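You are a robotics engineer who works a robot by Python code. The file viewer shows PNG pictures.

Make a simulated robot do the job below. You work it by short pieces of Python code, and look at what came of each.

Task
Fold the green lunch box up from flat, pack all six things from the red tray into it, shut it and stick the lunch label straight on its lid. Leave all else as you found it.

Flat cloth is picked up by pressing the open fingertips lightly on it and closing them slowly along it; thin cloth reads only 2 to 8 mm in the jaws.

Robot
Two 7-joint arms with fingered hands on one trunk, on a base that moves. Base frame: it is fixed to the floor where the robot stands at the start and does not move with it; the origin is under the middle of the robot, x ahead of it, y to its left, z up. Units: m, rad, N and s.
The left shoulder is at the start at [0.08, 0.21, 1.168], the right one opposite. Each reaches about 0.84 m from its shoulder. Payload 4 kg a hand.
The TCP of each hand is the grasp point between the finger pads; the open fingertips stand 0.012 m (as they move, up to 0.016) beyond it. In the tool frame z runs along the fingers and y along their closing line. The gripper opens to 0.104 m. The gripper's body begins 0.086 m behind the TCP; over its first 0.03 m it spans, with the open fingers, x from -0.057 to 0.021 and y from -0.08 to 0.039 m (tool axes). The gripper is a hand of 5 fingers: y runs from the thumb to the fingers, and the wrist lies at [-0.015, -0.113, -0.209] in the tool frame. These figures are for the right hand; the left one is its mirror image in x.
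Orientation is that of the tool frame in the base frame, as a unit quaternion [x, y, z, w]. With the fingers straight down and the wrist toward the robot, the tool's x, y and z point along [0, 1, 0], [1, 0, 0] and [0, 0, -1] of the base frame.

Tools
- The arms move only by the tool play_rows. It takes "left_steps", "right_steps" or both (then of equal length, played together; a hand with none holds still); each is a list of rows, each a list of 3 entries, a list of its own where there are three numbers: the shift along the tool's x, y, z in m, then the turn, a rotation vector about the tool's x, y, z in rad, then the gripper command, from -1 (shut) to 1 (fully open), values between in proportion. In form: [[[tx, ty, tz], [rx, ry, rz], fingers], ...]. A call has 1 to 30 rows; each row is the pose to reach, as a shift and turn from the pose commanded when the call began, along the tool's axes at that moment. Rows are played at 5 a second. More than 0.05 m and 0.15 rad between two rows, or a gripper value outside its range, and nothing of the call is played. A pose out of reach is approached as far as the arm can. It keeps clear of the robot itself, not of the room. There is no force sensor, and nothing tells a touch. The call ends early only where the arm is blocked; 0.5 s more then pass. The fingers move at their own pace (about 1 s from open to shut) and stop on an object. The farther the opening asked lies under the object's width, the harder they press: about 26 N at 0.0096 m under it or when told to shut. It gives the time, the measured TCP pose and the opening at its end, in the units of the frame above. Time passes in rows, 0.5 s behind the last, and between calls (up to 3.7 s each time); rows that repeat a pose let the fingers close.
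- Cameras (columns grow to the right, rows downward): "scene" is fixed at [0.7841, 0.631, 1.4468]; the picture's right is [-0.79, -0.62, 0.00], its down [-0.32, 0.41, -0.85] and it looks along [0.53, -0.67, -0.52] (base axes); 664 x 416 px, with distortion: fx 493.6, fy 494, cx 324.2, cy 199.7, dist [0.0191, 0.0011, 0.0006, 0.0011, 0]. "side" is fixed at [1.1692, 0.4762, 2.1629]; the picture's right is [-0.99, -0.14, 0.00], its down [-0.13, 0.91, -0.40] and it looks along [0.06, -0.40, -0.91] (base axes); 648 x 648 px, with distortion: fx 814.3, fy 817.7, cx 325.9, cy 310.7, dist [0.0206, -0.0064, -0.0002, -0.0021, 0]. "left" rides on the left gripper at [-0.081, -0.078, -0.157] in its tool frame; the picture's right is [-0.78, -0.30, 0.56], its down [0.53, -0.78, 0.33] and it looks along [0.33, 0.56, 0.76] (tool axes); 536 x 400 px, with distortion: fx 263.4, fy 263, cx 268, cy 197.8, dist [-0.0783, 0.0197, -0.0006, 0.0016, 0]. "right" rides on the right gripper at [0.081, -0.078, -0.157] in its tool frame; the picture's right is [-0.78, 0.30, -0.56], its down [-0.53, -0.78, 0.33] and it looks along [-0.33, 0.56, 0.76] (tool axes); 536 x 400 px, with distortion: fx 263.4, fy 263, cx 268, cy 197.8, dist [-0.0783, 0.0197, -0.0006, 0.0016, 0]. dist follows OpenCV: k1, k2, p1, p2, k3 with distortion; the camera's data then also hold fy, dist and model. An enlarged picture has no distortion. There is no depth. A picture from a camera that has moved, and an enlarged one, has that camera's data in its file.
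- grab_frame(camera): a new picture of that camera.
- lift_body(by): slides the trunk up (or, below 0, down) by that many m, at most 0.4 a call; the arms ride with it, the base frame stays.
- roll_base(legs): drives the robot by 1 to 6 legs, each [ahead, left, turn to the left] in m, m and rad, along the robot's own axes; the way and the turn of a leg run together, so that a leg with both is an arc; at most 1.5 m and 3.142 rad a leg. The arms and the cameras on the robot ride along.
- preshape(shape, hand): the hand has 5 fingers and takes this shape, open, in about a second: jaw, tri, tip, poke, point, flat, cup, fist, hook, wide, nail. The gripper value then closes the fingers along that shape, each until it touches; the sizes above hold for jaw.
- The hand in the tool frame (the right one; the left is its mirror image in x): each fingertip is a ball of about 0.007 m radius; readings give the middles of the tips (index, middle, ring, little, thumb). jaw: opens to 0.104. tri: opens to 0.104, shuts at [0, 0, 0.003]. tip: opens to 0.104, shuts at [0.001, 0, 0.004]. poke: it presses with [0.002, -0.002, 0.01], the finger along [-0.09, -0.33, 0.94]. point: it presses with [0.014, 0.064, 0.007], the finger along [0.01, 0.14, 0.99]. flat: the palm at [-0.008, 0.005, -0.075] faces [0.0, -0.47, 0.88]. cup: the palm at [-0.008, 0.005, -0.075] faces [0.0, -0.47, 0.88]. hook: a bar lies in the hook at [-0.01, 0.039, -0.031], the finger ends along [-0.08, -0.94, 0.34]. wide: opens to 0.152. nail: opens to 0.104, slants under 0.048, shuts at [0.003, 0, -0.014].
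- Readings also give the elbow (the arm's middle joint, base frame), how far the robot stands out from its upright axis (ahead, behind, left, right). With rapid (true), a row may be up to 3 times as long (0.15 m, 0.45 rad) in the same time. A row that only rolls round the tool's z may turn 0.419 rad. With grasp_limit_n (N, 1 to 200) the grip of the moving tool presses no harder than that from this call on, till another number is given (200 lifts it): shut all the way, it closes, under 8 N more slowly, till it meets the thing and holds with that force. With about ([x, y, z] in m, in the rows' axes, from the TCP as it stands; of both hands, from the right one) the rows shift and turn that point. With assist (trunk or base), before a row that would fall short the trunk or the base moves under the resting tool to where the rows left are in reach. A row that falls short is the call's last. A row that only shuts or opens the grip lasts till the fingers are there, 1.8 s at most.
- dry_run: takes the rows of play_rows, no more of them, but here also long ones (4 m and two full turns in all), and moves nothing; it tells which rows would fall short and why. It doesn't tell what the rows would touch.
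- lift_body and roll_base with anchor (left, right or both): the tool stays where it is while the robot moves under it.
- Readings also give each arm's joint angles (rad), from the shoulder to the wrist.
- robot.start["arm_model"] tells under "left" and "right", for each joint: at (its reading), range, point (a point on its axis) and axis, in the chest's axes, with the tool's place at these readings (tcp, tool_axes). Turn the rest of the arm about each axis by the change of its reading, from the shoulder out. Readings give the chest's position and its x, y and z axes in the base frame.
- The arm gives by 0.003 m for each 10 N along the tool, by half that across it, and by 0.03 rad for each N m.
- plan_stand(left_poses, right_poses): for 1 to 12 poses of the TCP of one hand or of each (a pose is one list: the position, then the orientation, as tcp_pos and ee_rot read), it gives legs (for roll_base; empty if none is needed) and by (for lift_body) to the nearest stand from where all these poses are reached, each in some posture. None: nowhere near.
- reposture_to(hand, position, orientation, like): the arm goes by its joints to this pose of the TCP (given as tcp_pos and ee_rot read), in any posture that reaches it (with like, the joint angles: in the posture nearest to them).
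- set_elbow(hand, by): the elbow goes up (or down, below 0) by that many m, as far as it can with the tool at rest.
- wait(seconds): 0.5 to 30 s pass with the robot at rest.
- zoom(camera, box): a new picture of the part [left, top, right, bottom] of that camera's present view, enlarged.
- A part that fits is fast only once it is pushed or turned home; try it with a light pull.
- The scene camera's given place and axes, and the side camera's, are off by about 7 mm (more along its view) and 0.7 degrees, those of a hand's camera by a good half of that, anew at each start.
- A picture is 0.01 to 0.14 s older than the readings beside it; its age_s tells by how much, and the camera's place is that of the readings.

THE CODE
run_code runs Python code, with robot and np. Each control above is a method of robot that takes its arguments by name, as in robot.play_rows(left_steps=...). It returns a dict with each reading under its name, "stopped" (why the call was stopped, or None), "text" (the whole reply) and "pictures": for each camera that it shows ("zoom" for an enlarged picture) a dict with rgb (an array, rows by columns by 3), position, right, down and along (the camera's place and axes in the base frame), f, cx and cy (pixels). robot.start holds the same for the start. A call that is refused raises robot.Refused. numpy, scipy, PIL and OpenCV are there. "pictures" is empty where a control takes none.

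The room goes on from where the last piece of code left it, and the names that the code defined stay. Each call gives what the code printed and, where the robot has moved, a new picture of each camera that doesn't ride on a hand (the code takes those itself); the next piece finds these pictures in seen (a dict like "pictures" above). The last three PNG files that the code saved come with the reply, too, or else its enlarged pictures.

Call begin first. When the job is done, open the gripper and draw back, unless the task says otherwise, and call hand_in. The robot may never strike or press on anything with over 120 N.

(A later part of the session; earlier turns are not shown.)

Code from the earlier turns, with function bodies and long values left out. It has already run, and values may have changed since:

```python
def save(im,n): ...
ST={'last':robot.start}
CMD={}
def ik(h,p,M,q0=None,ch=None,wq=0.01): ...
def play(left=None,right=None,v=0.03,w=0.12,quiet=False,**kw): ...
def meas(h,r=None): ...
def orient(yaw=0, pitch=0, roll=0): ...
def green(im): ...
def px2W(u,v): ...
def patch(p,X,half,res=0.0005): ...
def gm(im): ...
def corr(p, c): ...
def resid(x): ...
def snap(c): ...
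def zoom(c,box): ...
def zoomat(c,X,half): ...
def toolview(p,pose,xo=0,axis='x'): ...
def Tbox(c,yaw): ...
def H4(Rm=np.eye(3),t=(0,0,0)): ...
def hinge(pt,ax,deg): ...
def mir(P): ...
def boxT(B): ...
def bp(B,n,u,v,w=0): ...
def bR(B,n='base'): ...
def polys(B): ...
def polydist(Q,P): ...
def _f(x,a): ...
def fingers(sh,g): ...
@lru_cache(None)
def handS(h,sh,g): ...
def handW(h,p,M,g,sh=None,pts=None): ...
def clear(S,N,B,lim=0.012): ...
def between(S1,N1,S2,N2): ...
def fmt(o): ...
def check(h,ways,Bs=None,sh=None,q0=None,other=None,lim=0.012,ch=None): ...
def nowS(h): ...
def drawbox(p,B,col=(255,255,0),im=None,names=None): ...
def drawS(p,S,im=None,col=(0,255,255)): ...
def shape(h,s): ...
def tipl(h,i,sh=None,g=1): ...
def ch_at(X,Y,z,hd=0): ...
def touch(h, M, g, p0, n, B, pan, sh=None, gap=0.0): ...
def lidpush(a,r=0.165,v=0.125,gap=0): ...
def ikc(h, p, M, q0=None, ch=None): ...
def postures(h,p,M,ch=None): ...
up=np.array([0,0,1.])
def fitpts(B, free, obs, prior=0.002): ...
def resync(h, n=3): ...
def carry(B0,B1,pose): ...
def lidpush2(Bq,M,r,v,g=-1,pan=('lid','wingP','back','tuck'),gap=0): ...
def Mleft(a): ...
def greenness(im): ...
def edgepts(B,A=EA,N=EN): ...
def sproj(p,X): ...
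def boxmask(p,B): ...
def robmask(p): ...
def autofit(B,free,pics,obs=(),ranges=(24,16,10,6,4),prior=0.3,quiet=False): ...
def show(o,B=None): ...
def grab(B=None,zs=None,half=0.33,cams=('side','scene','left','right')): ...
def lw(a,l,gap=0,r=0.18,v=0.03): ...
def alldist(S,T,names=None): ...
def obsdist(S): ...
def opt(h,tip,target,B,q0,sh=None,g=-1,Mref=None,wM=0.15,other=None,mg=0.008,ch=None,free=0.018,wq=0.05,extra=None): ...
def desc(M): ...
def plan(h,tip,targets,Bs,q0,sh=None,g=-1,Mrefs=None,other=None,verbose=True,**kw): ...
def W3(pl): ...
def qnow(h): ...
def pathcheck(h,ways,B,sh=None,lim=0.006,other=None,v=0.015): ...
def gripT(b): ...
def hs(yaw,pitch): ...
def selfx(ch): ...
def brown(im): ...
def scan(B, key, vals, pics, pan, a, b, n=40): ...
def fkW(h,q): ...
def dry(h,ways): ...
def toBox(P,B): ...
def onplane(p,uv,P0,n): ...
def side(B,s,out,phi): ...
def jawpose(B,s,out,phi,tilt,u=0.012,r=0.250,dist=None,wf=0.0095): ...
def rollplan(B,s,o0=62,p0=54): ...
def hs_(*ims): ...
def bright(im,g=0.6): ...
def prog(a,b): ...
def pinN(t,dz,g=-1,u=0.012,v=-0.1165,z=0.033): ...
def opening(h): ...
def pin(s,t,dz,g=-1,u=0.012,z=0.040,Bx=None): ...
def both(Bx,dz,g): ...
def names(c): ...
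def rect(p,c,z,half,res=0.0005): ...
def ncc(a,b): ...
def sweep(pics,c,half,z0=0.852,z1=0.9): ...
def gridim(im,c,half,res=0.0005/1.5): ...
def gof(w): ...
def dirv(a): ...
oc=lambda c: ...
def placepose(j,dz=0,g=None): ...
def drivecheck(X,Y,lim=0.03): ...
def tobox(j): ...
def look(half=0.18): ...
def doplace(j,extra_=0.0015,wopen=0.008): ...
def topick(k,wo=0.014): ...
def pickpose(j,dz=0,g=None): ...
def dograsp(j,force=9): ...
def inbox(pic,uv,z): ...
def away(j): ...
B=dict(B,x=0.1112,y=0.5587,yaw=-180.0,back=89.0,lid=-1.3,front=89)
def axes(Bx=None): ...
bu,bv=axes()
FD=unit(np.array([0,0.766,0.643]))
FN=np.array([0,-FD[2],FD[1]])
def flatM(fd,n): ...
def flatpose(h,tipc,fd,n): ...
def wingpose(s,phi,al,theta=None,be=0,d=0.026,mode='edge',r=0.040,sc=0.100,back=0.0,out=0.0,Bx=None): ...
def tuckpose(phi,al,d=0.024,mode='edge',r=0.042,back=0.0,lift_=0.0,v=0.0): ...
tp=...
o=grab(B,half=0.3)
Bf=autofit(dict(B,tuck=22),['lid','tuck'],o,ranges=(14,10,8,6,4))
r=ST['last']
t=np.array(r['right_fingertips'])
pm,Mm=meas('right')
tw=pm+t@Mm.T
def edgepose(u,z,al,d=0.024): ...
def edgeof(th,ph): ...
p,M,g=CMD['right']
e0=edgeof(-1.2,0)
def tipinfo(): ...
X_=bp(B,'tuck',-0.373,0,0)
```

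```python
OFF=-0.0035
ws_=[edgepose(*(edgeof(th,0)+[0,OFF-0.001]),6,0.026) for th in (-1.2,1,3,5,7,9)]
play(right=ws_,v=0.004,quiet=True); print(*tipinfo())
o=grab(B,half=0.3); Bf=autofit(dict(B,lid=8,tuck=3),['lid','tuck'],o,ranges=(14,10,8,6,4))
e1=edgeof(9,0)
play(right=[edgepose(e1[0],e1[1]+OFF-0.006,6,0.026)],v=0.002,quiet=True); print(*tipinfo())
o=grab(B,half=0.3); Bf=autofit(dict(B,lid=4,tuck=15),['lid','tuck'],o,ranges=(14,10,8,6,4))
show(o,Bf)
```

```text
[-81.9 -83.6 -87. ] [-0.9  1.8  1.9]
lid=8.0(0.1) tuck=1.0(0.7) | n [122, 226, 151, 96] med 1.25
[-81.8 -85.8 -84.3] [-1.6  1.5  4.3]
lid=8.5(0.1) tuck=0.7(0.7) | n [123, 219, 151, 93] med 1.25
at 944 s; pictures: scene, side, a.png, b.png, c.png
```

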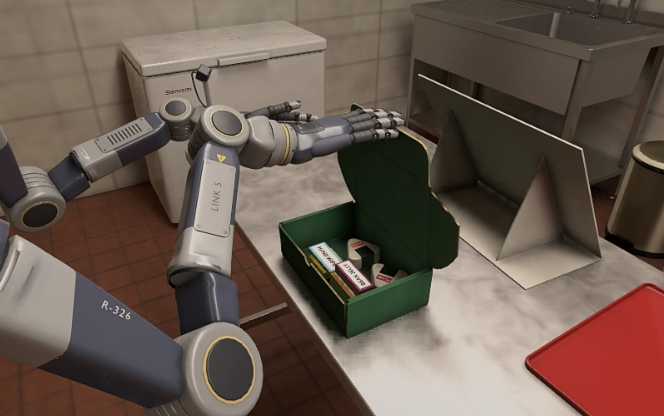

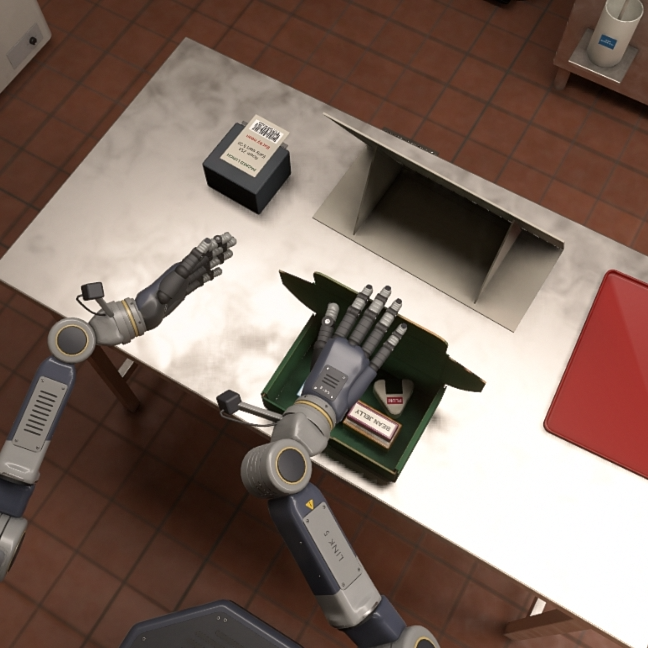

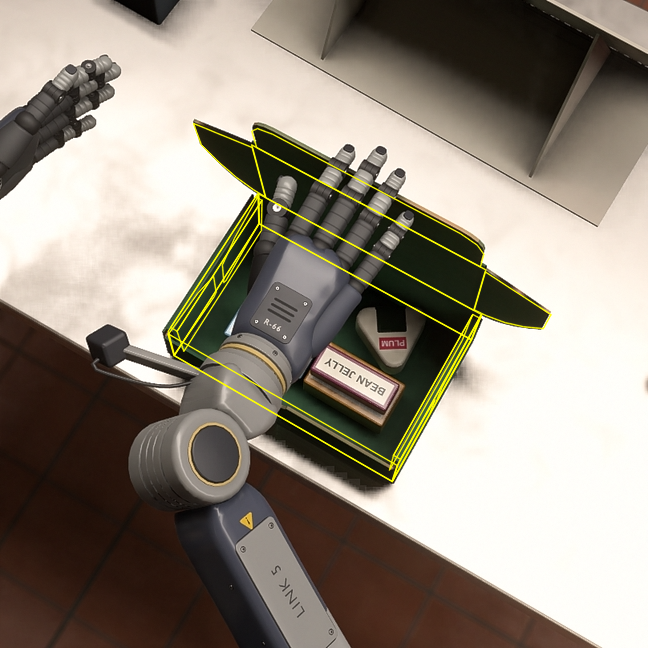

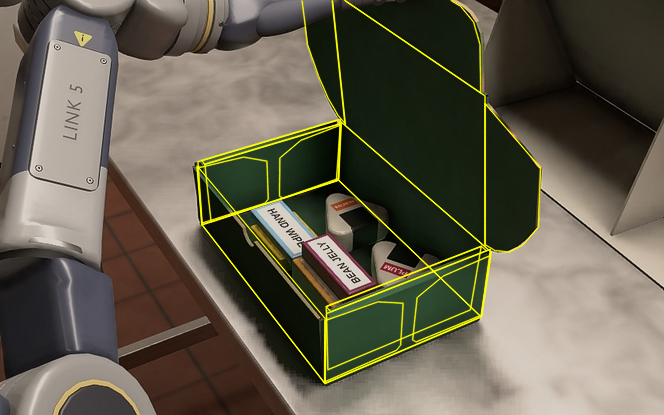

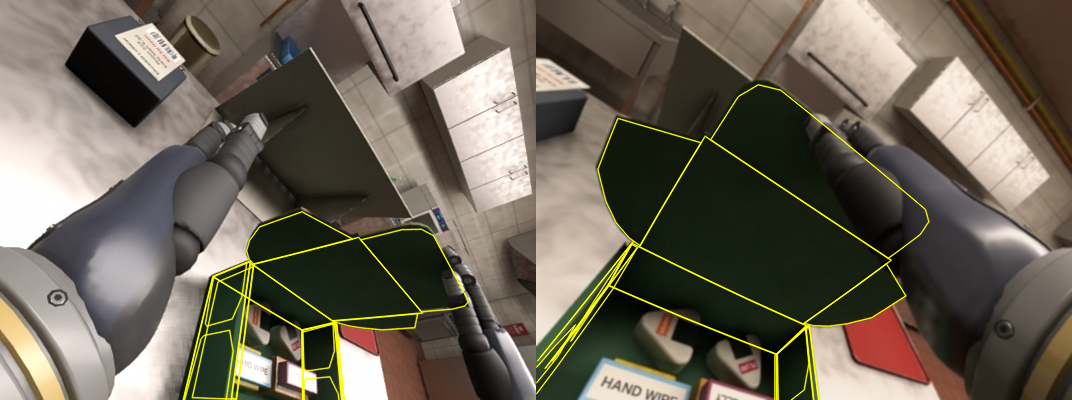

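```python
play(right=[edgepose(e1[0],e1[1]+OFF-0.003,6,0.026)],v=0.002,quiet=True); print(*tipinfo())
def suppose(th,gap=0.0,s=0.115,v=-0.055,al=38,be=5):
    b=dict(B,lid=th); a=np.radians(al); be=np.radians(be); fw=-bu*np.cos(be)-up*np.sin(be)
    fd=fw*np.cos(a)+bv*np.sin(a); n=bv*np.cos(a)-fw*np.sin(a)
    return flatpose('left',bp(b,'lid',-0.1525-s,v,0.007+gap),fd,n)
w1=suppose(8.5,0.006); wl_=[(w1[0]-bv*0.12+bu*0.06,w1[1],1),(w1[0]+bu*0.03-bv*0.02,w1[1],1),w1]
ok=pathcheck('left',wl_,Bf,'flat',lim=0.02,other=nowS('right'))
for th in (8.5,-1):
    w=suppose(th); q,e,a,pts=ik('left',w[0],w[1],qnow('left')); S,N=handW('left',*w,'flat',pts); print(np.round(q,1),e,fmt(clear(S,N,dict(B,lid=th,tuck=(8.5-th)*3.5),0.03)),between(S,N,*nowS('right')))
```

```text
[-80.2 -82.9 -80.3] [-1.6  2.3  4.8]
path left lid:middle2@18/19+6 tuck:index2@18/19+15  q_end [ 0.7  0.4 -0.9  1.5  1.6 -0.7  0.4]
[ 0.7  0.5 -0.9  1.5  1.6 -0.7  0.4] 1.850467297311886e-06 lid:middle2-0 tuck:index2+11 ('thumb2', 'thumb2', 43)
[ 0.6  0.5 -0.8  1.4  1.7 -0.7  0.4] 2.794853020539506e-06 lid:middle2-0 tuck:index2+14 ('thumb2', 'thumb2', 44)
at 945 s; pictures: scene, side
```

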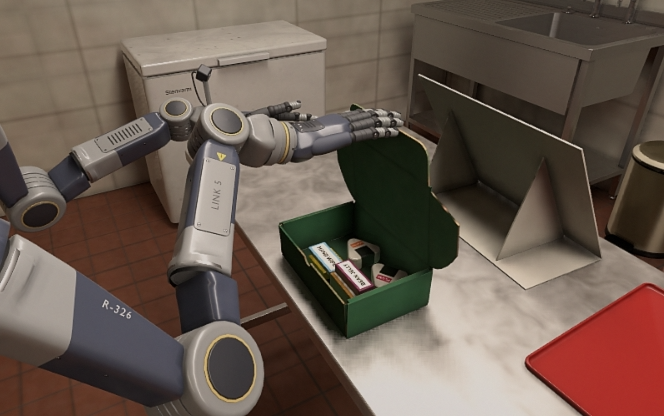

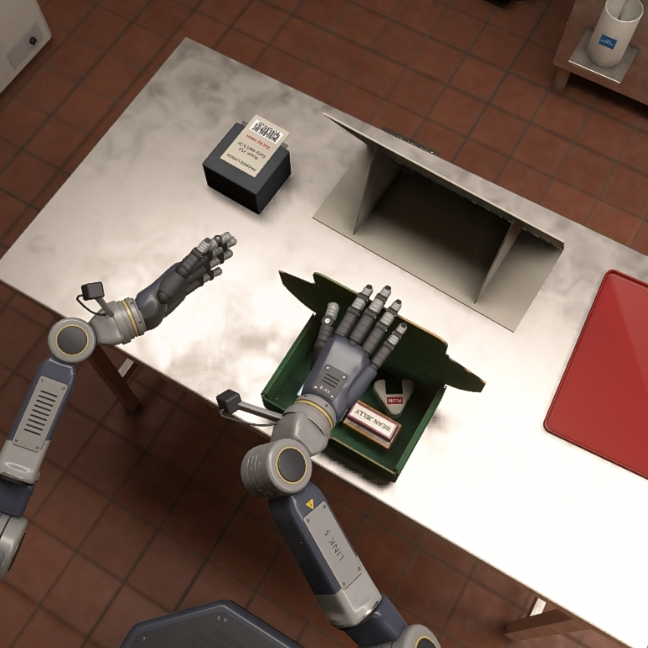

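```python
from scipy.optimize import brentq
def phi_for(th,u): return brentq(lambda ph: edgeof(th,ph)[0]-u,-5,88)
play(right=[edgepose(e1[0],e1[1]+OFF-0.006,6,0.026)],v=0.002,quiet=True)
if play(left=wl_,v=0.02):
    u_=edgeof(8.5,0.7)[0]; ths=[8.5,7,5.5,4,2.5,1]
    wl2=[suppose(th,-0.001) for th in ths]
    wr2=[edgepose(e1[0],edgeof(th,phi_for(th,u_))[1]+OFF-0.006,6,0.026) for th in ths]
    print([round(phi_for(th,u_)) for th in ths])
    play(left=wl2,right=wr2,v=0.003); print(*tipinfo())
    o=grab(B,half=0.3); Bf=autofit(dict(B,lid=2,tuck=20),['lid','tuck'],o,ranges=(14,10,8,6,4))
    show(o,Bf)
```

```text
left p [0.0606 0.5897 1.0583] err mm [-1.  -1.3  1.4] deg 0.4 open 0.0958 q [ 0.71  0.42 -0.89  1.48  1.62 -0.74  0.39]
[1, 6, 11, 16, 21, 27]
left p [0.0813 0.5903 1.061 ] err mm [-2.3 -0.7  1.5] deg 0.3 open 0.0958 q [ 0.65  0.49 -0.86  1.41  1.67 -0.71  0.38]
right p [0.1127 0.5696 1.0671] err mm [-0.7 -0.1  6. ] deg 1.1 open 0.0001 q [ 0.12  0.79 -1.03  1.61 -0.35 -1.27  1.01]
[-81.9 -84.  -80.9] [-0.7 -0.1  6. ]
lid=2.1(0.2) tuck=26.4(0.6) | n [125, 208, 88, 58] med 1.25
at 953 s; pictures: scene, side, a.png, b.png, c.png
```

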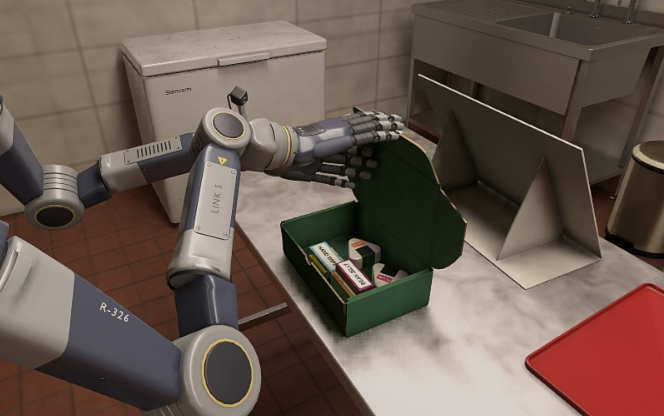

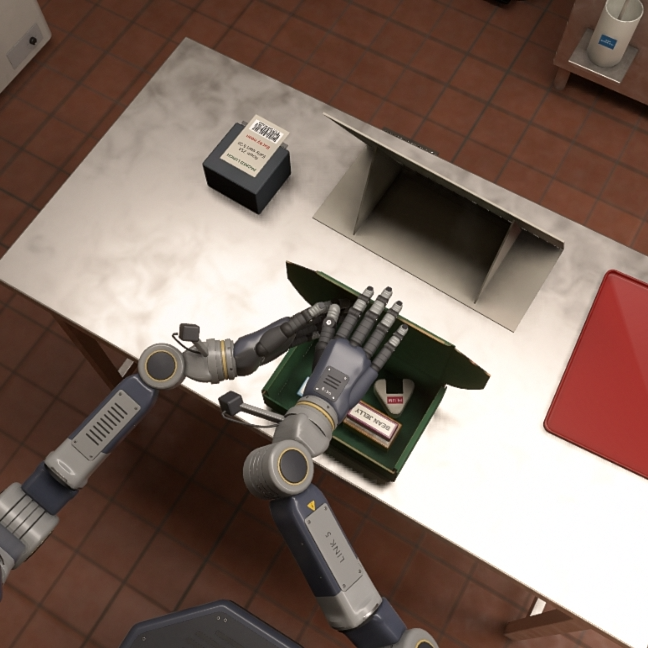

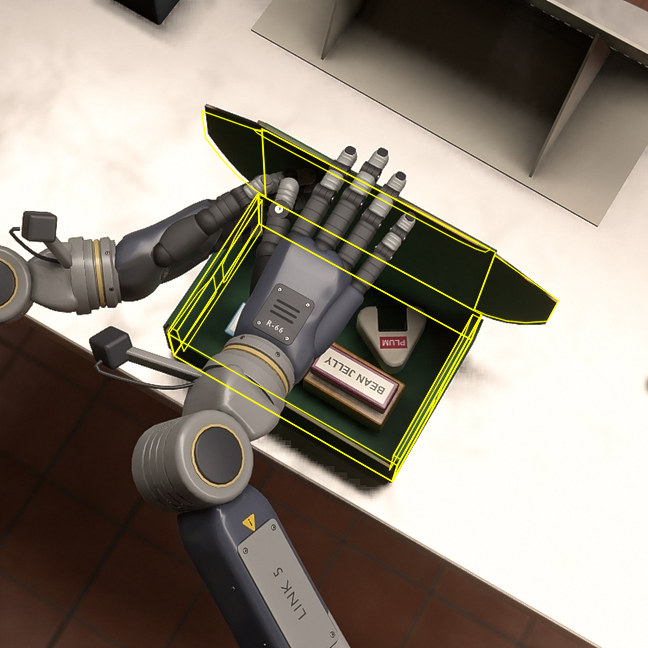

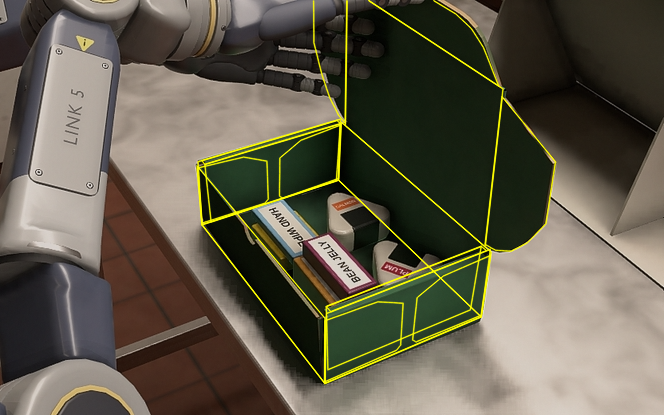

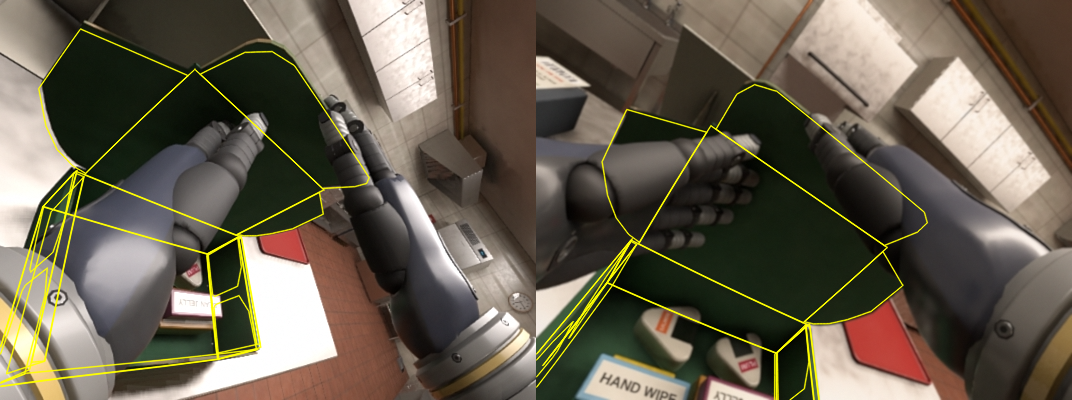

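```python
def ep(ph,th=1.0,al=6,extra=0.005,d=0.026):
    e=edgeof(th,ph); return edgepose(e[0],e[1]+OFF-extra,al,d)
for ph in (40,):
    S,N=nowS('left'); print(fmt(clear(S,N,dict(B,lid=1,tuck=ph+3),0.02)), between(S,N,*handW('right',*ep(ph),'flat',None)))
play(right=[ep(30),ep(35,al=5),ep(40,al=4)],v=0.003); print(*tipinfo())
p,M,g=CMD['left']
play(left=[(p+bu*0.01-bv*0.004-up*0.003,M,g)],v=0.003,quiet=True)
play(left=[(p+bu*0.05-bv*0.04-up*0.01,M,g),(p+bu*0.08-bv*0.14-up*0.01,M,g)],v=0.015,quiet=True)
o=grab(B,half=0.3); Bf=autofit(dict(B,lid=1,tuck=38),['x','y','yaw','lid','tuck'],o,ranges=(14,10,8,6,4)); print(*tipinfo())
show(o,Bf)
```

```text
lid:middle2+1 tuck:index2+14 ('thumb2', 'thumb2', 30)
right p [0.1022 0.5698 1.0561] err mm [-1.6  0.1  4. ] deg 1.2 open 0.0961 q [ 0.14  0.72 -1.07  1.64 -0.44 -1.24  1.05]
[-79.8 -82.4 -80. ] [-1.6  0.1  4. ]
x=0.1134 y=0.5600 yaw=-181.1(0.1) lid=1.1(0.1) tuck=45.5(0.3) | n [171, 219, 116, 101] med 1.36
[-82.6 -82.5 -84.2] [-0.8  0.8  1.4]
at 959 s; pictures: scene, side, a.png, b.png, c.png
```

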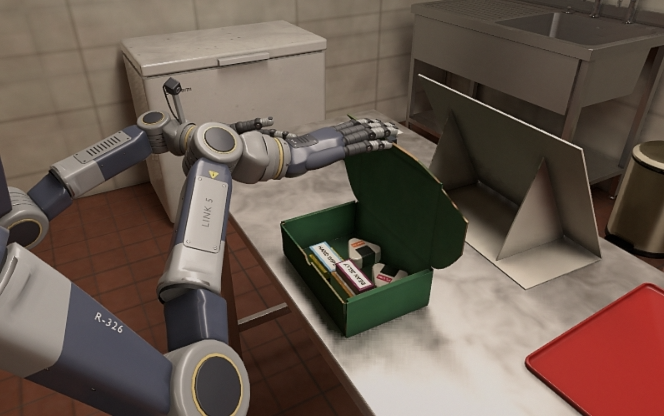

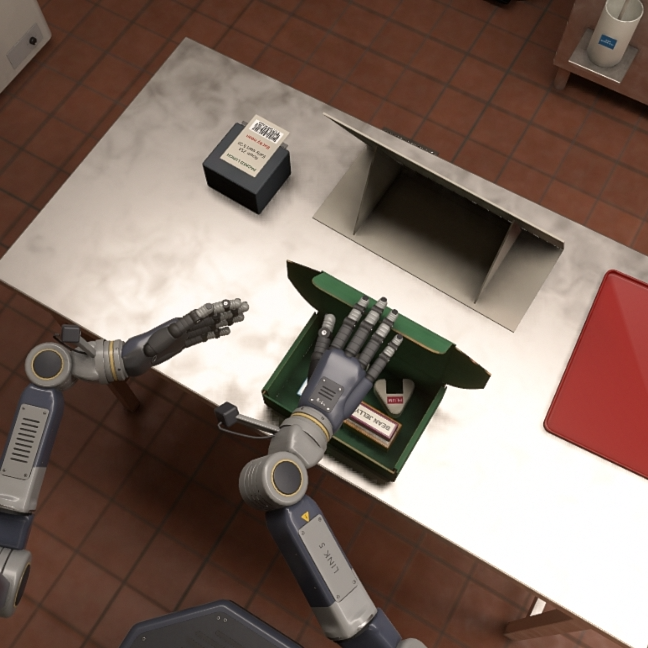

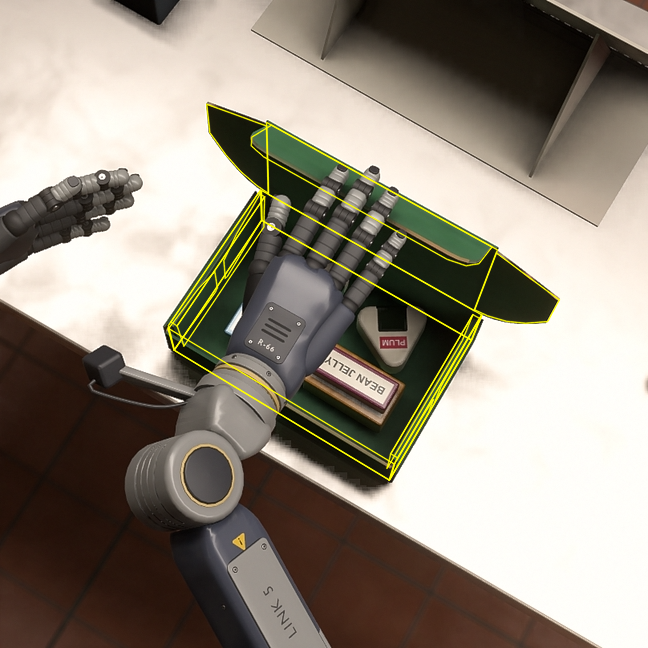

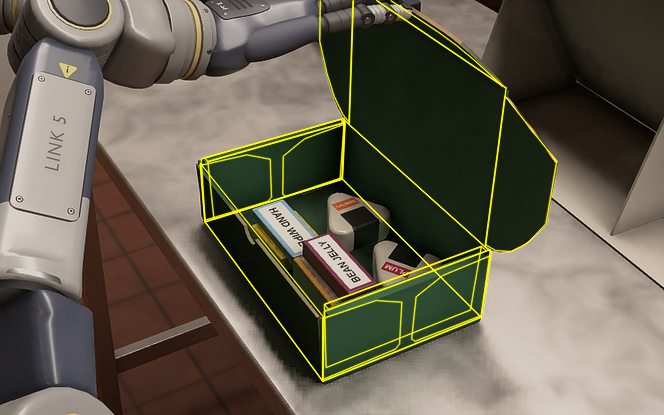

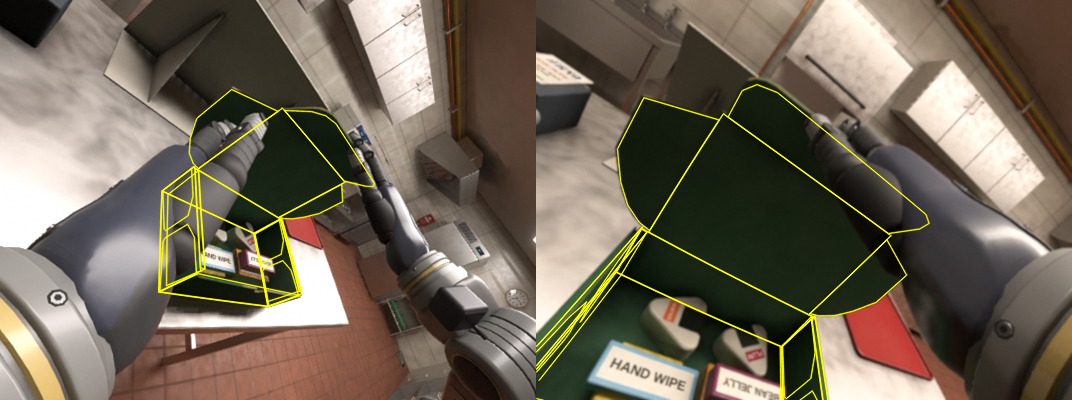

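```python
B=dict(B,x=0.1128,y=0.5594,yaw=-180.8,lid=0); bu,bv=axes()
play(right=[ep(50,0,4,0.001,0.029),ep(60,0,3,0.0,0.029),ep(70,0,3,-0.001,0.028),ep(78,0,4,-0.001,0.028)],v=0.004); print(*tipinfo())
o=grab(B,half=0.3); Bf=autofit(dict(B,lid=0,tuck=78),['lid','tuck'],o,ranges=(14,10,8,6,4))
if abs(Bf['lid'])<8 and Bf['tuck']>65:
    wt=[tuckpose(84,8,mode='tip',r=0.038)[0],tuckpose(91,15,mode='tip',r=0.038)[0],tuckpose(98,21,mode='tip',r=0.038)[0]]
    print(np.round((wt[0][0]-CMD['right'][0])*1000,1))
    play(right=wt,v=0.003,w=0.04); print(*tipinfo())
    o=grab(B,half=0.3); Bf=autofit(dict(B,lid=0,tuck=96),['lid','tuck'],o,ranges=(14,10,8,6,4))
show(o,Bf)
```

```text
right p [0.0867 0.5719 1.0252] err mm [-1.   1.1  2.5] deg 0.7 open 0.0001 q [ 0.17  0.65 -1.13  1.64 -0.52 -1.24  1.11]
[-77.1 -81.6 -80.2] [-1.   1.1  2.5]
lid=-1.6(0.0) tuck=79.4(0.3) | n [201, 226, 132, 122] med 1.25
[-6.3  0.1 -1.4]
right p [0.0635 0.5721 1.0339] err mm [-1.4  1.1  2.3] deg 0.8 open 0.0001 q [ 0.07  0.78 -0.96  1.67 -0.14 -1.5   0.92]
[-79.8 -84.  -81.1] [-1.4  1.1  2.3]
lid=0.4(0.0) tuck=90.5(2.8) | n [201, 234, 121, 126] med 1.25
at 965 s; pictures: scene, side, a.png, b.png, c.png
```

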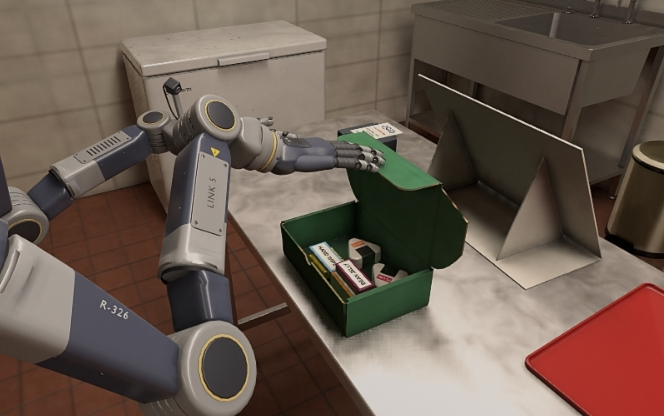

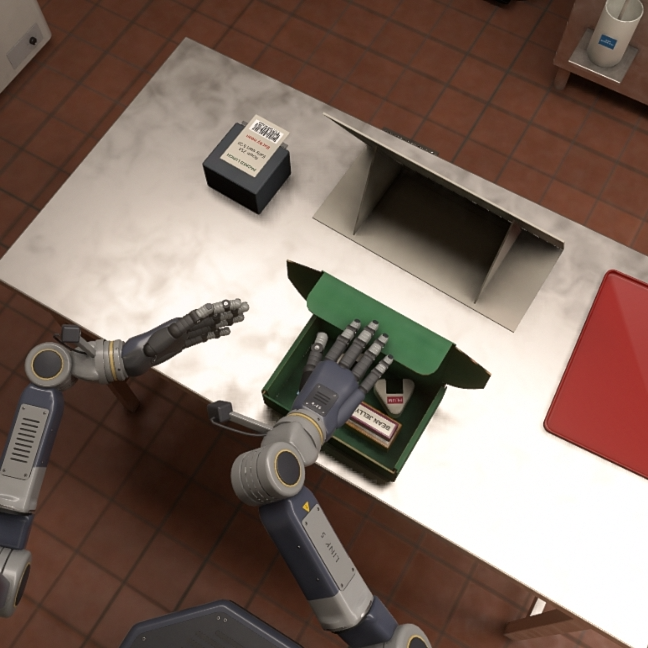

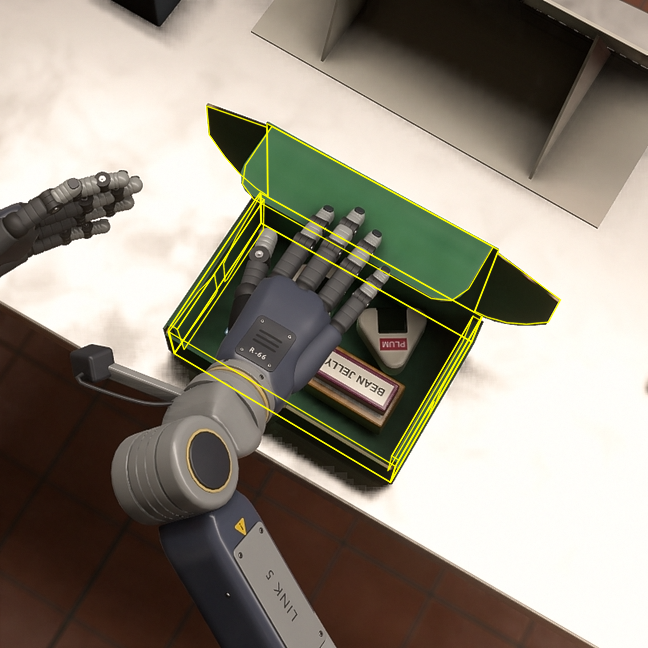

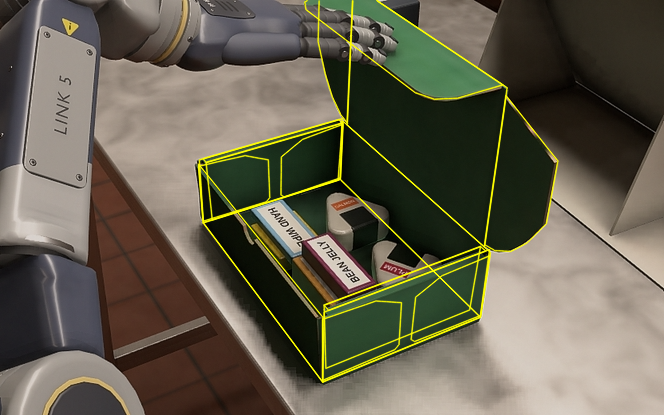

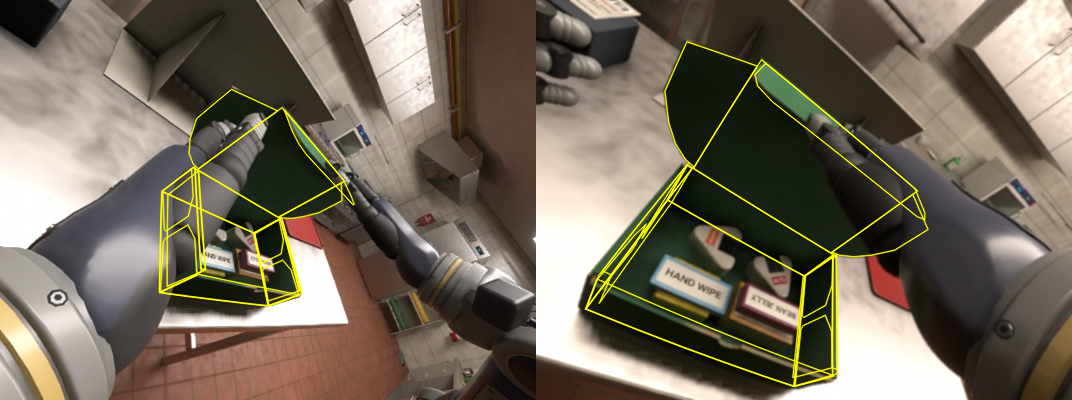

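```python
play(right=[tuckpose(104,26,mode='tip',r=0.038)[0]],v=0.003,w=0.04)
o=grab(B,half=0.3); Bf=autofit(dict(B,lid=0,tuck=96),['lid','tuck'],o,ranges=(10,8,6,4))
play(right=[tuckpose(92,16,mode='tip',r=0.038)[0],tuckpose(80,10,mode='tip',r=0.038)[0],ep(68,0,6,-0.003,0.028),ep(55,0,6,-0.003,0.028),ep(42,0,6,-0.006,0.028)],v=0.005,w=0.06,quiet=True)
p,M,g=CMD['right']
play(right=[(p+up*0.02,M,g),(p+up*0.03+bu*0.08+bv*0.05,M,g)],v=0.015,quiet=True)
o=grab(B,half=0.3); Bf=autofit(dict(B,lid=-1,tuck=58),['x','y','yaw','lid','tuck'],o,ranges=(14,10,8,6,4))
show(o,Bf)
```

```text
right p [0.0602 0.5721 1.0385] err mm [-0.3  1.   2.7] deg 1.0 open 0.0963 q [ 0.04  0.83 -0.91  1.65 -0.05 -1.58  0.89]
lid=0.4(0.0) tuck=91.1(3.0) | n [203, 241, 121, 136] med 1.25
x=0.1132 y=0.5595 yaw=-181.2(0.1) lid=-1.5(0.1) tuck=66.5(0.2) | n [203, 235, 137, 144] med 1.17
at 972 s; pictures: scene, side, a.png, b.png, c.png
```

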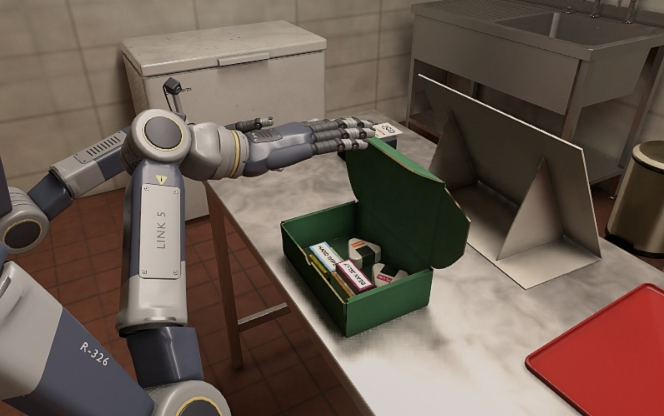

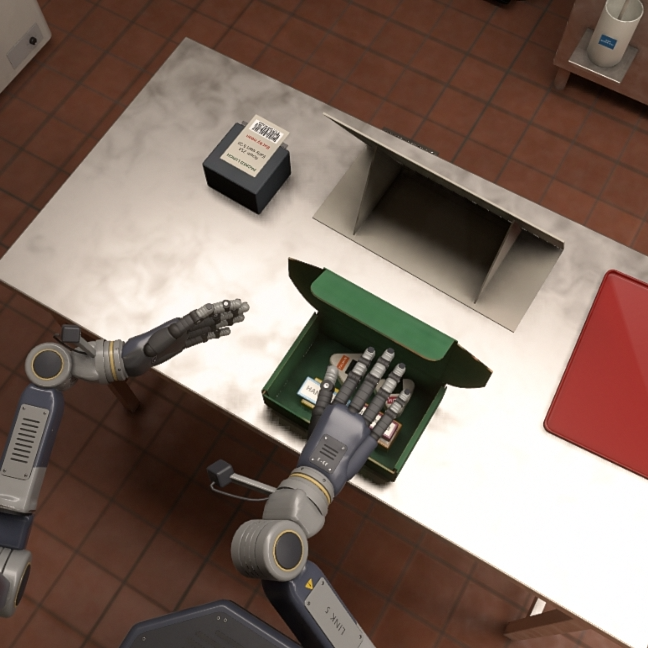

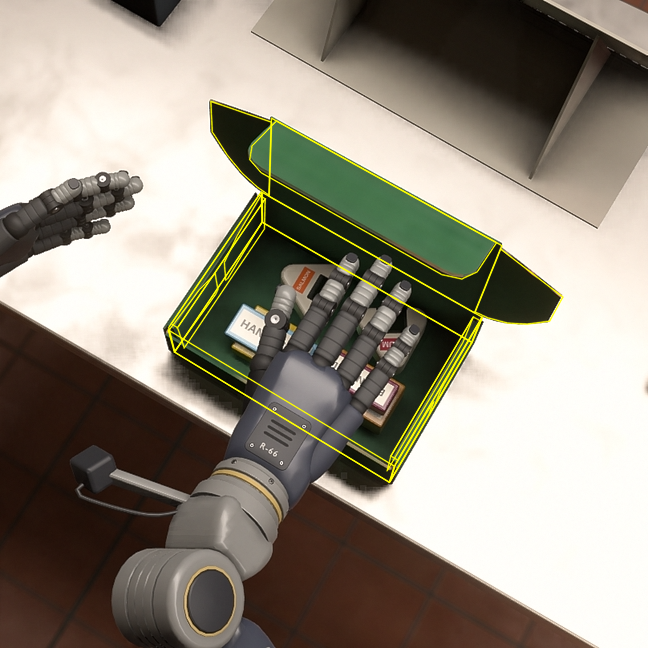

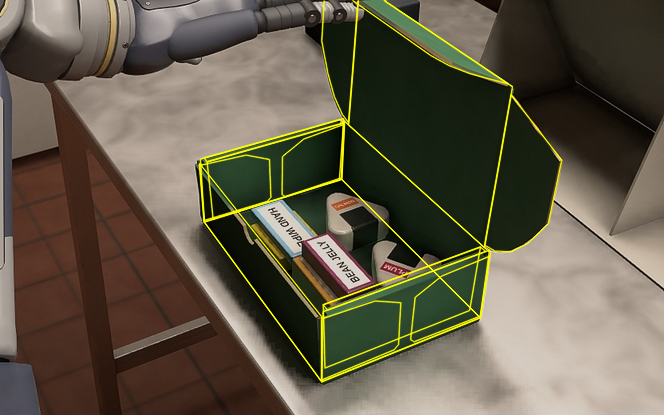

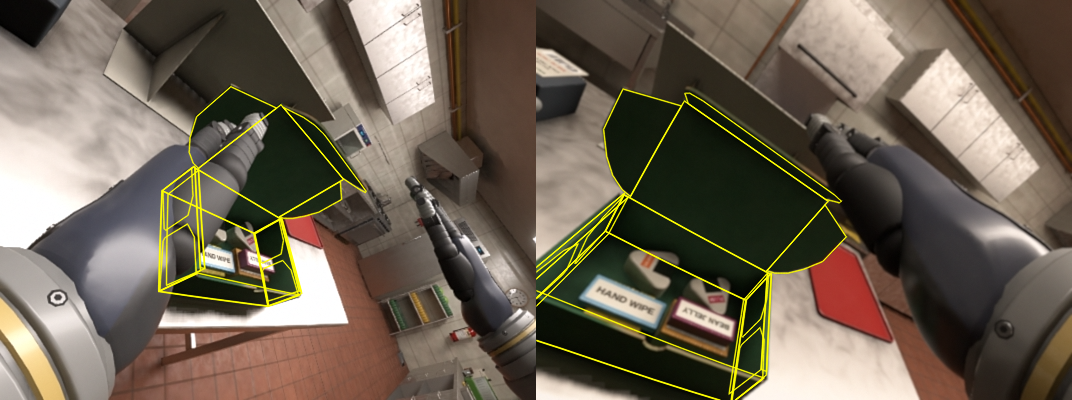

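```python
B=Bf; bu,bv=axes()
def wingpose(s,phi,al,theta=None,be=10,d=0.026,mode='edge',r=0.038,sc=0.100,back=0.0,out=0.0,Bx=None):
    Bx=Bx or B; sg=1 if s=='P' else -1; h='right' if s=='P' else 'left'
    b=dict(Bx,wingP=phi,wingN=phi)
    if theta is not None: b['lid']=theta
    bu,bv=axes(Bx); a=np.radians(al); be=np.radians(be); inw=-sg*bv; fw=-bu*np.cos(be)-up*np.sin(be)
    fd=fw*np.cos(a)+inw*np.sin(a); n=inw*np.cos(a)-fw*np.sin(a)
    if mode=='edge':
        E=max([bp(b,'wing'+s,-0.1525-sc,sg*0.175,w) for w in (0,-0.0025)],key=lambda e:-(e@n)); tip=E-n*0.0075+fd*d
    else: tip=bp(b,'wing'+s,-0.1525-sc,sg*(0.112+r),-0.0025-0.0065)
    return flatpose(h,tip-bu*back-inw*out,fd,n),b
def wings(seq,**kw): return play(left=[wingpose('N',*a,**k)[0] for a,k in seq],right=[wingpose('P',*a,**k)[0] for a,k in seq],**kw)
aL=[wingpose('N',0,32,-1.5,be=0,out=0.09,back=-0.05)[0],wingpose('N',0,32,-1.5,be=0,out=0.04,back=-0.01)[0],wingpose('N',0,32,-1.5,be=0,out=0.012)[0]]
p,M,g=CMD['right']; w_=wingpose('P',0,32,-1.5,be=0,out=0.09,back=-0.08)[0]
aR=[(p+bv*0.15+bu*0.02,M,1),(w_[0]+up*0.02,w_[1],1),wingpose('P',0,32,-1.5,be=0,out=0.04,back=-0.01)[0],wingpose('P',0,32,-1.5,be=0,out=0.012)[0]]
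a=pathcheck('left',aL,B,'flat',lim=0.006); b=pathcheck('right',aR,B,'flat',lim=0.006)
if a and b:
    play(left=aL,v=0.025); play(right=aR,v=0.025)
    for h in ('left','right'):
        t=np.array(ST['last'][h+'_fingertips']); print(h,np.round(t[:4]@FN*1000,1))
    o=grab(B,half=0.3); Bf=autofit(B,['x','y','yaw','lid'],o,ranges=(8,6,4)); show(o,Bf)
```

```text
path left clear  q_end [ 0.7  0.6 -0.7  1.1  1.9 -0.9 -0. ]
path right clear  q_end [ 0.7  0.5 -0.7  1.1  1.9 -0.9  0. ]
left p [0.129  0.704  1.0351] err mm [-0.2 -1.3 -0.2] deg 0.2 open 0.0958 q [ 0.69  0.59 -0.7   1.1   1.94 -0.89  0.  ]
right p [0.1224 0.4139 1.034 ] err mm [-0.5  0.8 -1.3] deg 0.2 open 0.0001 q [ 0.77  0.55 -0.76  1.17  1.93 -0.84  0.02]
left [-81.3 -82.4 -79.9 -76. ]
right [-80.1 -82.9 -81.1 -75.9]
x=0.1130 y=0.5589 yaw=-181.3(0.1) lid=-1.6(0.1) | n [204, 172, 65, 121] med 0.83
at 981 s; pictures: scene, side, a.png, b.png, c.png
```

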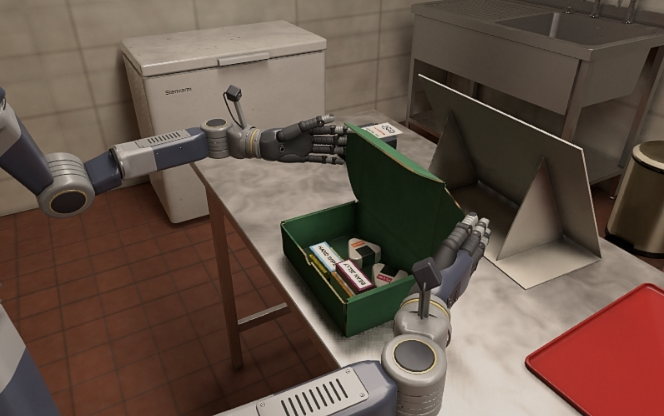

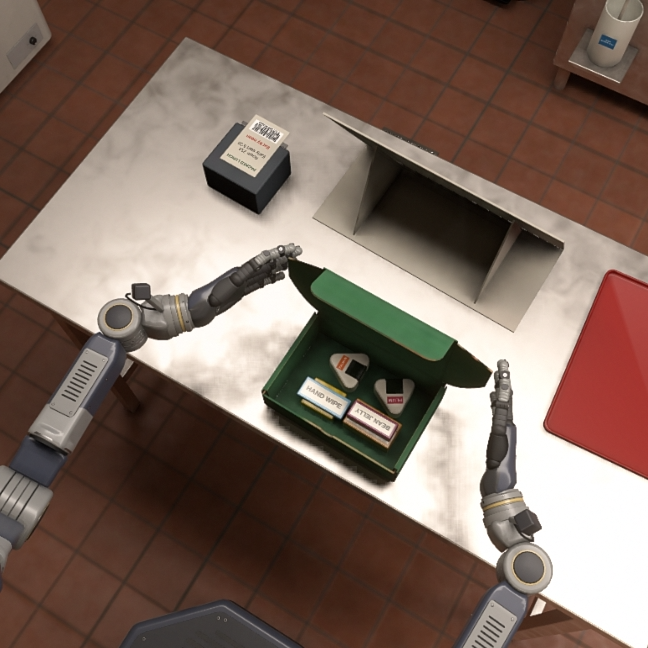

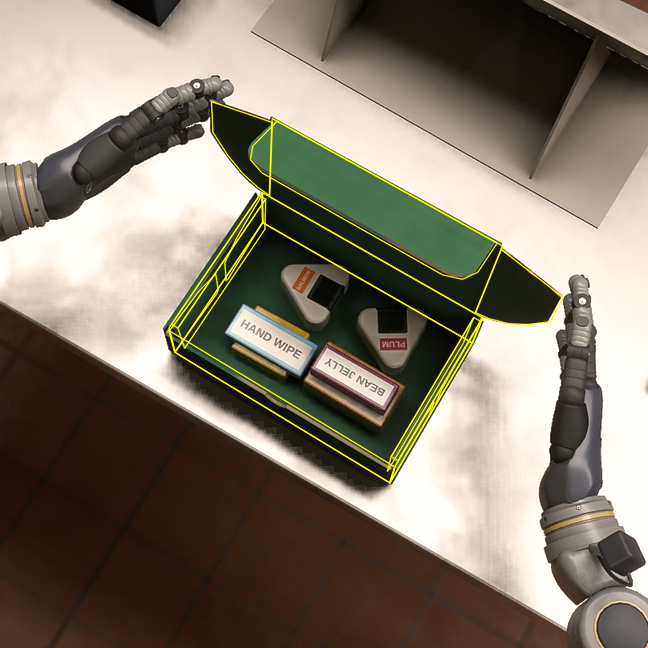

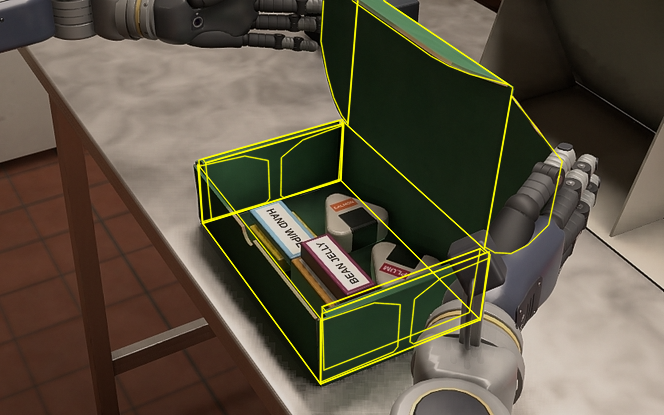

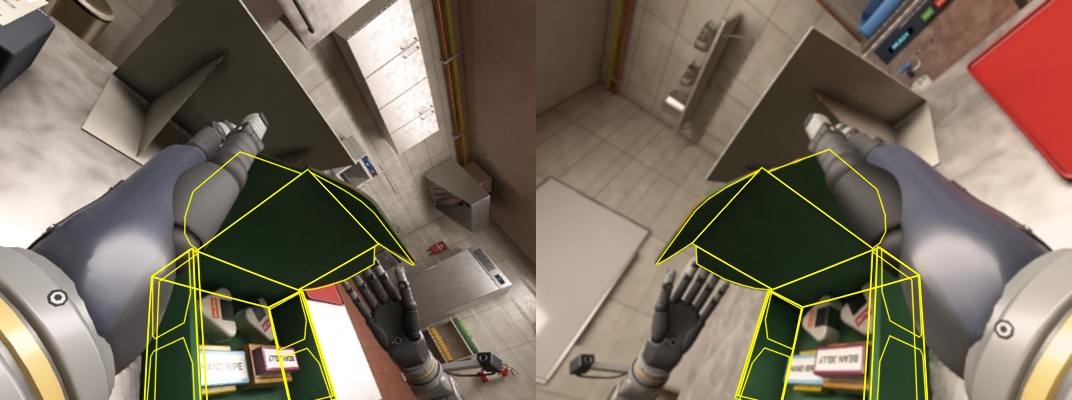

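```python
B=Bf; bu,bv=axes(); K=dict(be=0)
wings([((0,32,-1.5),dict(K,out=0.003,back=0.003)),((0,32,0),K),((1,32,4),K),((3,32,8),K),((6,32,12),K)],v=0.003)
o=grab(B,half=0.3); Bf=autofit(dict(B,lid=11,wingP=5,wingN=5),['lid','wingP','wingN'],o,ranges=(14,10,8,6,4))
wings([((14,32,12),K),((22,31,11),K),((29,30,9),K)],v=0.002)
o=grab(B,half=0.3); Bf=autofit(dict(B,lid=11,wingP=18,wingN=18),['lid','wingP','wingN'],o,ranges=(14,10,8,6,4))
show(o,Bf)
```

```text
left p [0.0987 0.6919 1.0328] err mm [-0.1 -1.4 -0.1] deg 0.2 open 0.0958 q [ 0.78  0.48 -0.76  1.25  1.86 -0.88  0.05]
right p [0.0914 0.4255 1.0318] err mm [-1.5  0.2 -1.1] deg 0.4 open 0.0001 q [ 0.84  0.44 -0.79  1.31  1.83 -0.85  0.06]
lid=9.7(0.0) wingP=8.2(2.9) wingN=13.6(0.7) | n [209, 170, 88, 136] med 1.25
left p [0.0816 0.6864 1.0317] err mm [0.4 1.9 1.1] deg 0.6 open 0.0 q [ 0.84  0.38 -0.78  1.36  1.78 -0.84  0.09]
right p [0.0755 0.4336 1.0304] err mm [-0.2 -1.3 -0.2] deg 1.1 open 0.0959 q [ 0.9   0.33 -0.81  1.43  1.72 -0.81  0.11]
lid=13.4(0.0) wingP=21.0(2.5) wingN=28.7(0.8) | n [205, 163, 69, 191] med 2.25
at 988 s; pictures: scene, side, a.png, b.png, c.png
```

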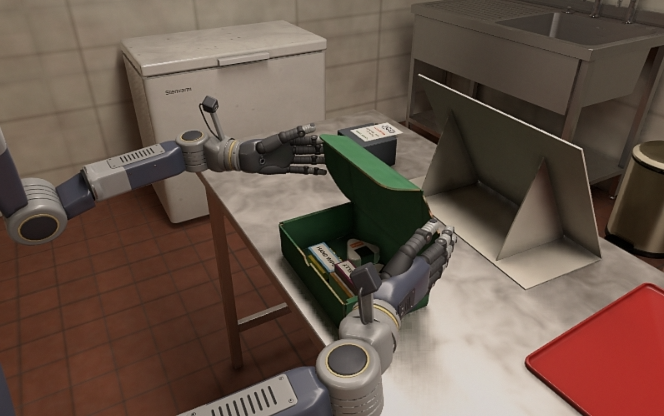

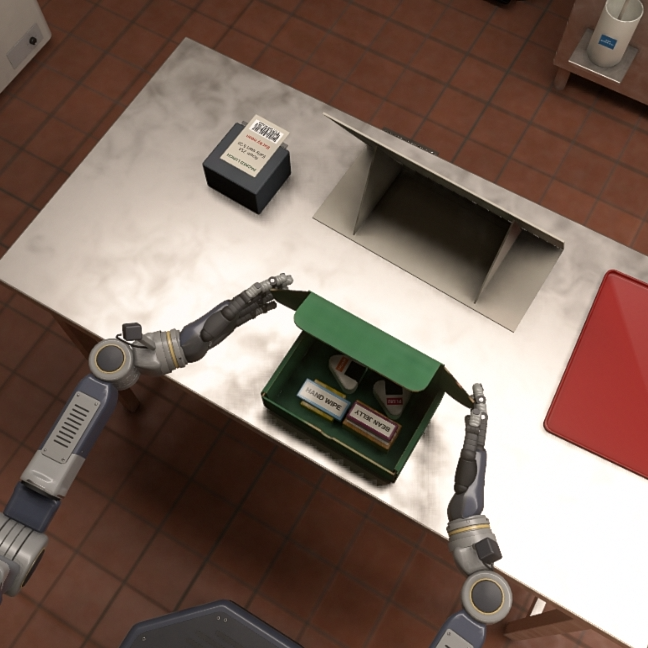

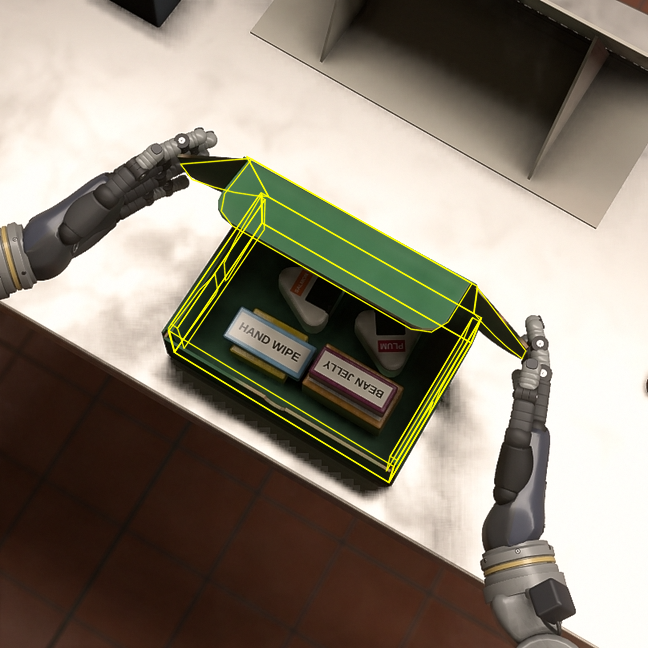

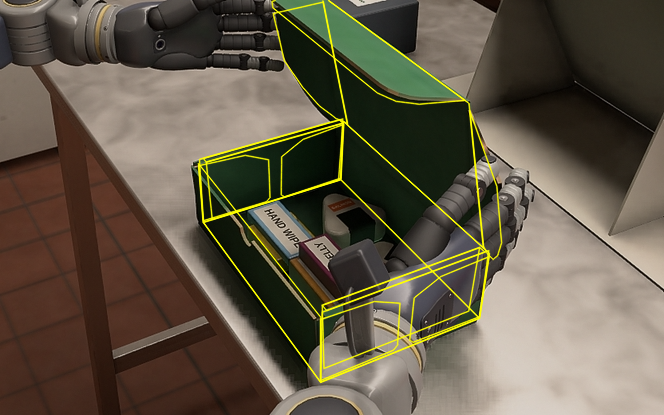

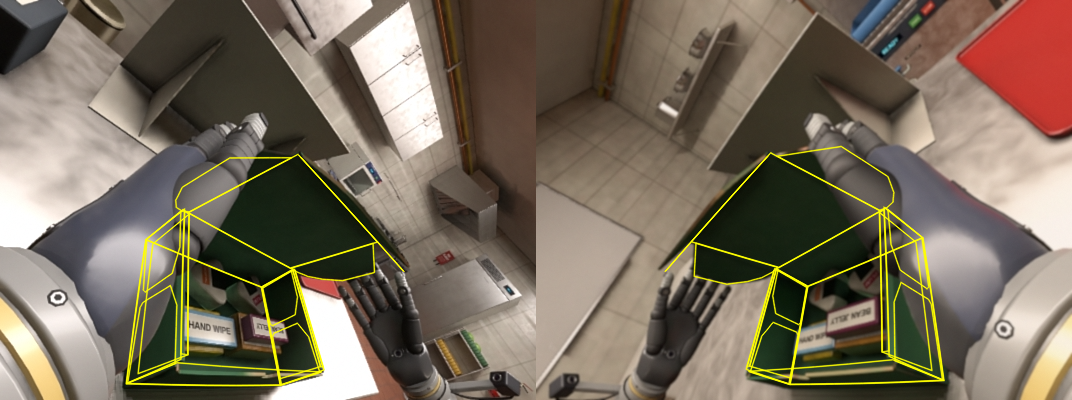

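```python
K=dict(be=0,d=0.030)
wings([((36,25,7),K),((44,20,4),K),((52,17,2),K),((60,16,1),K),((66,16,1),K)],v=0.003,w=0.04)
o=grab(B,half=0.3); Bf=autofit(dict(B,lid=3,wingP=63,wingN=63),['x','y','yaw','lid','wingP','wingN'],o,ranges=(14,10,8,6,4))
show(o,Bf)
```

```text
left p [0.0808 0.6368 1.0362] err mm [-1.4 -1.6  0.7] deg 0.5 open 0.0 q [ 0.77  0.18 -0.84  1.58  1.43 -0.46  0.3 ]
right p [0.0779 0.4818 1.0364] err mm [-0.8  0.9  0.9] deg 0.6 open 0.0959 q [ 0.81  0.14 -0.86  1.61  1.4  -0.43  0.3 ]
x=0.1091 y=0.5581 yaw=-181.1(0.1) lid=0.0(0.1) wingP=45.9(0.9) wingN=72.1(1.4) | n [147, 174, 87, 86] med 1.17
at 993 s; pictures: scene, side, a.png, b.png, c.png
```

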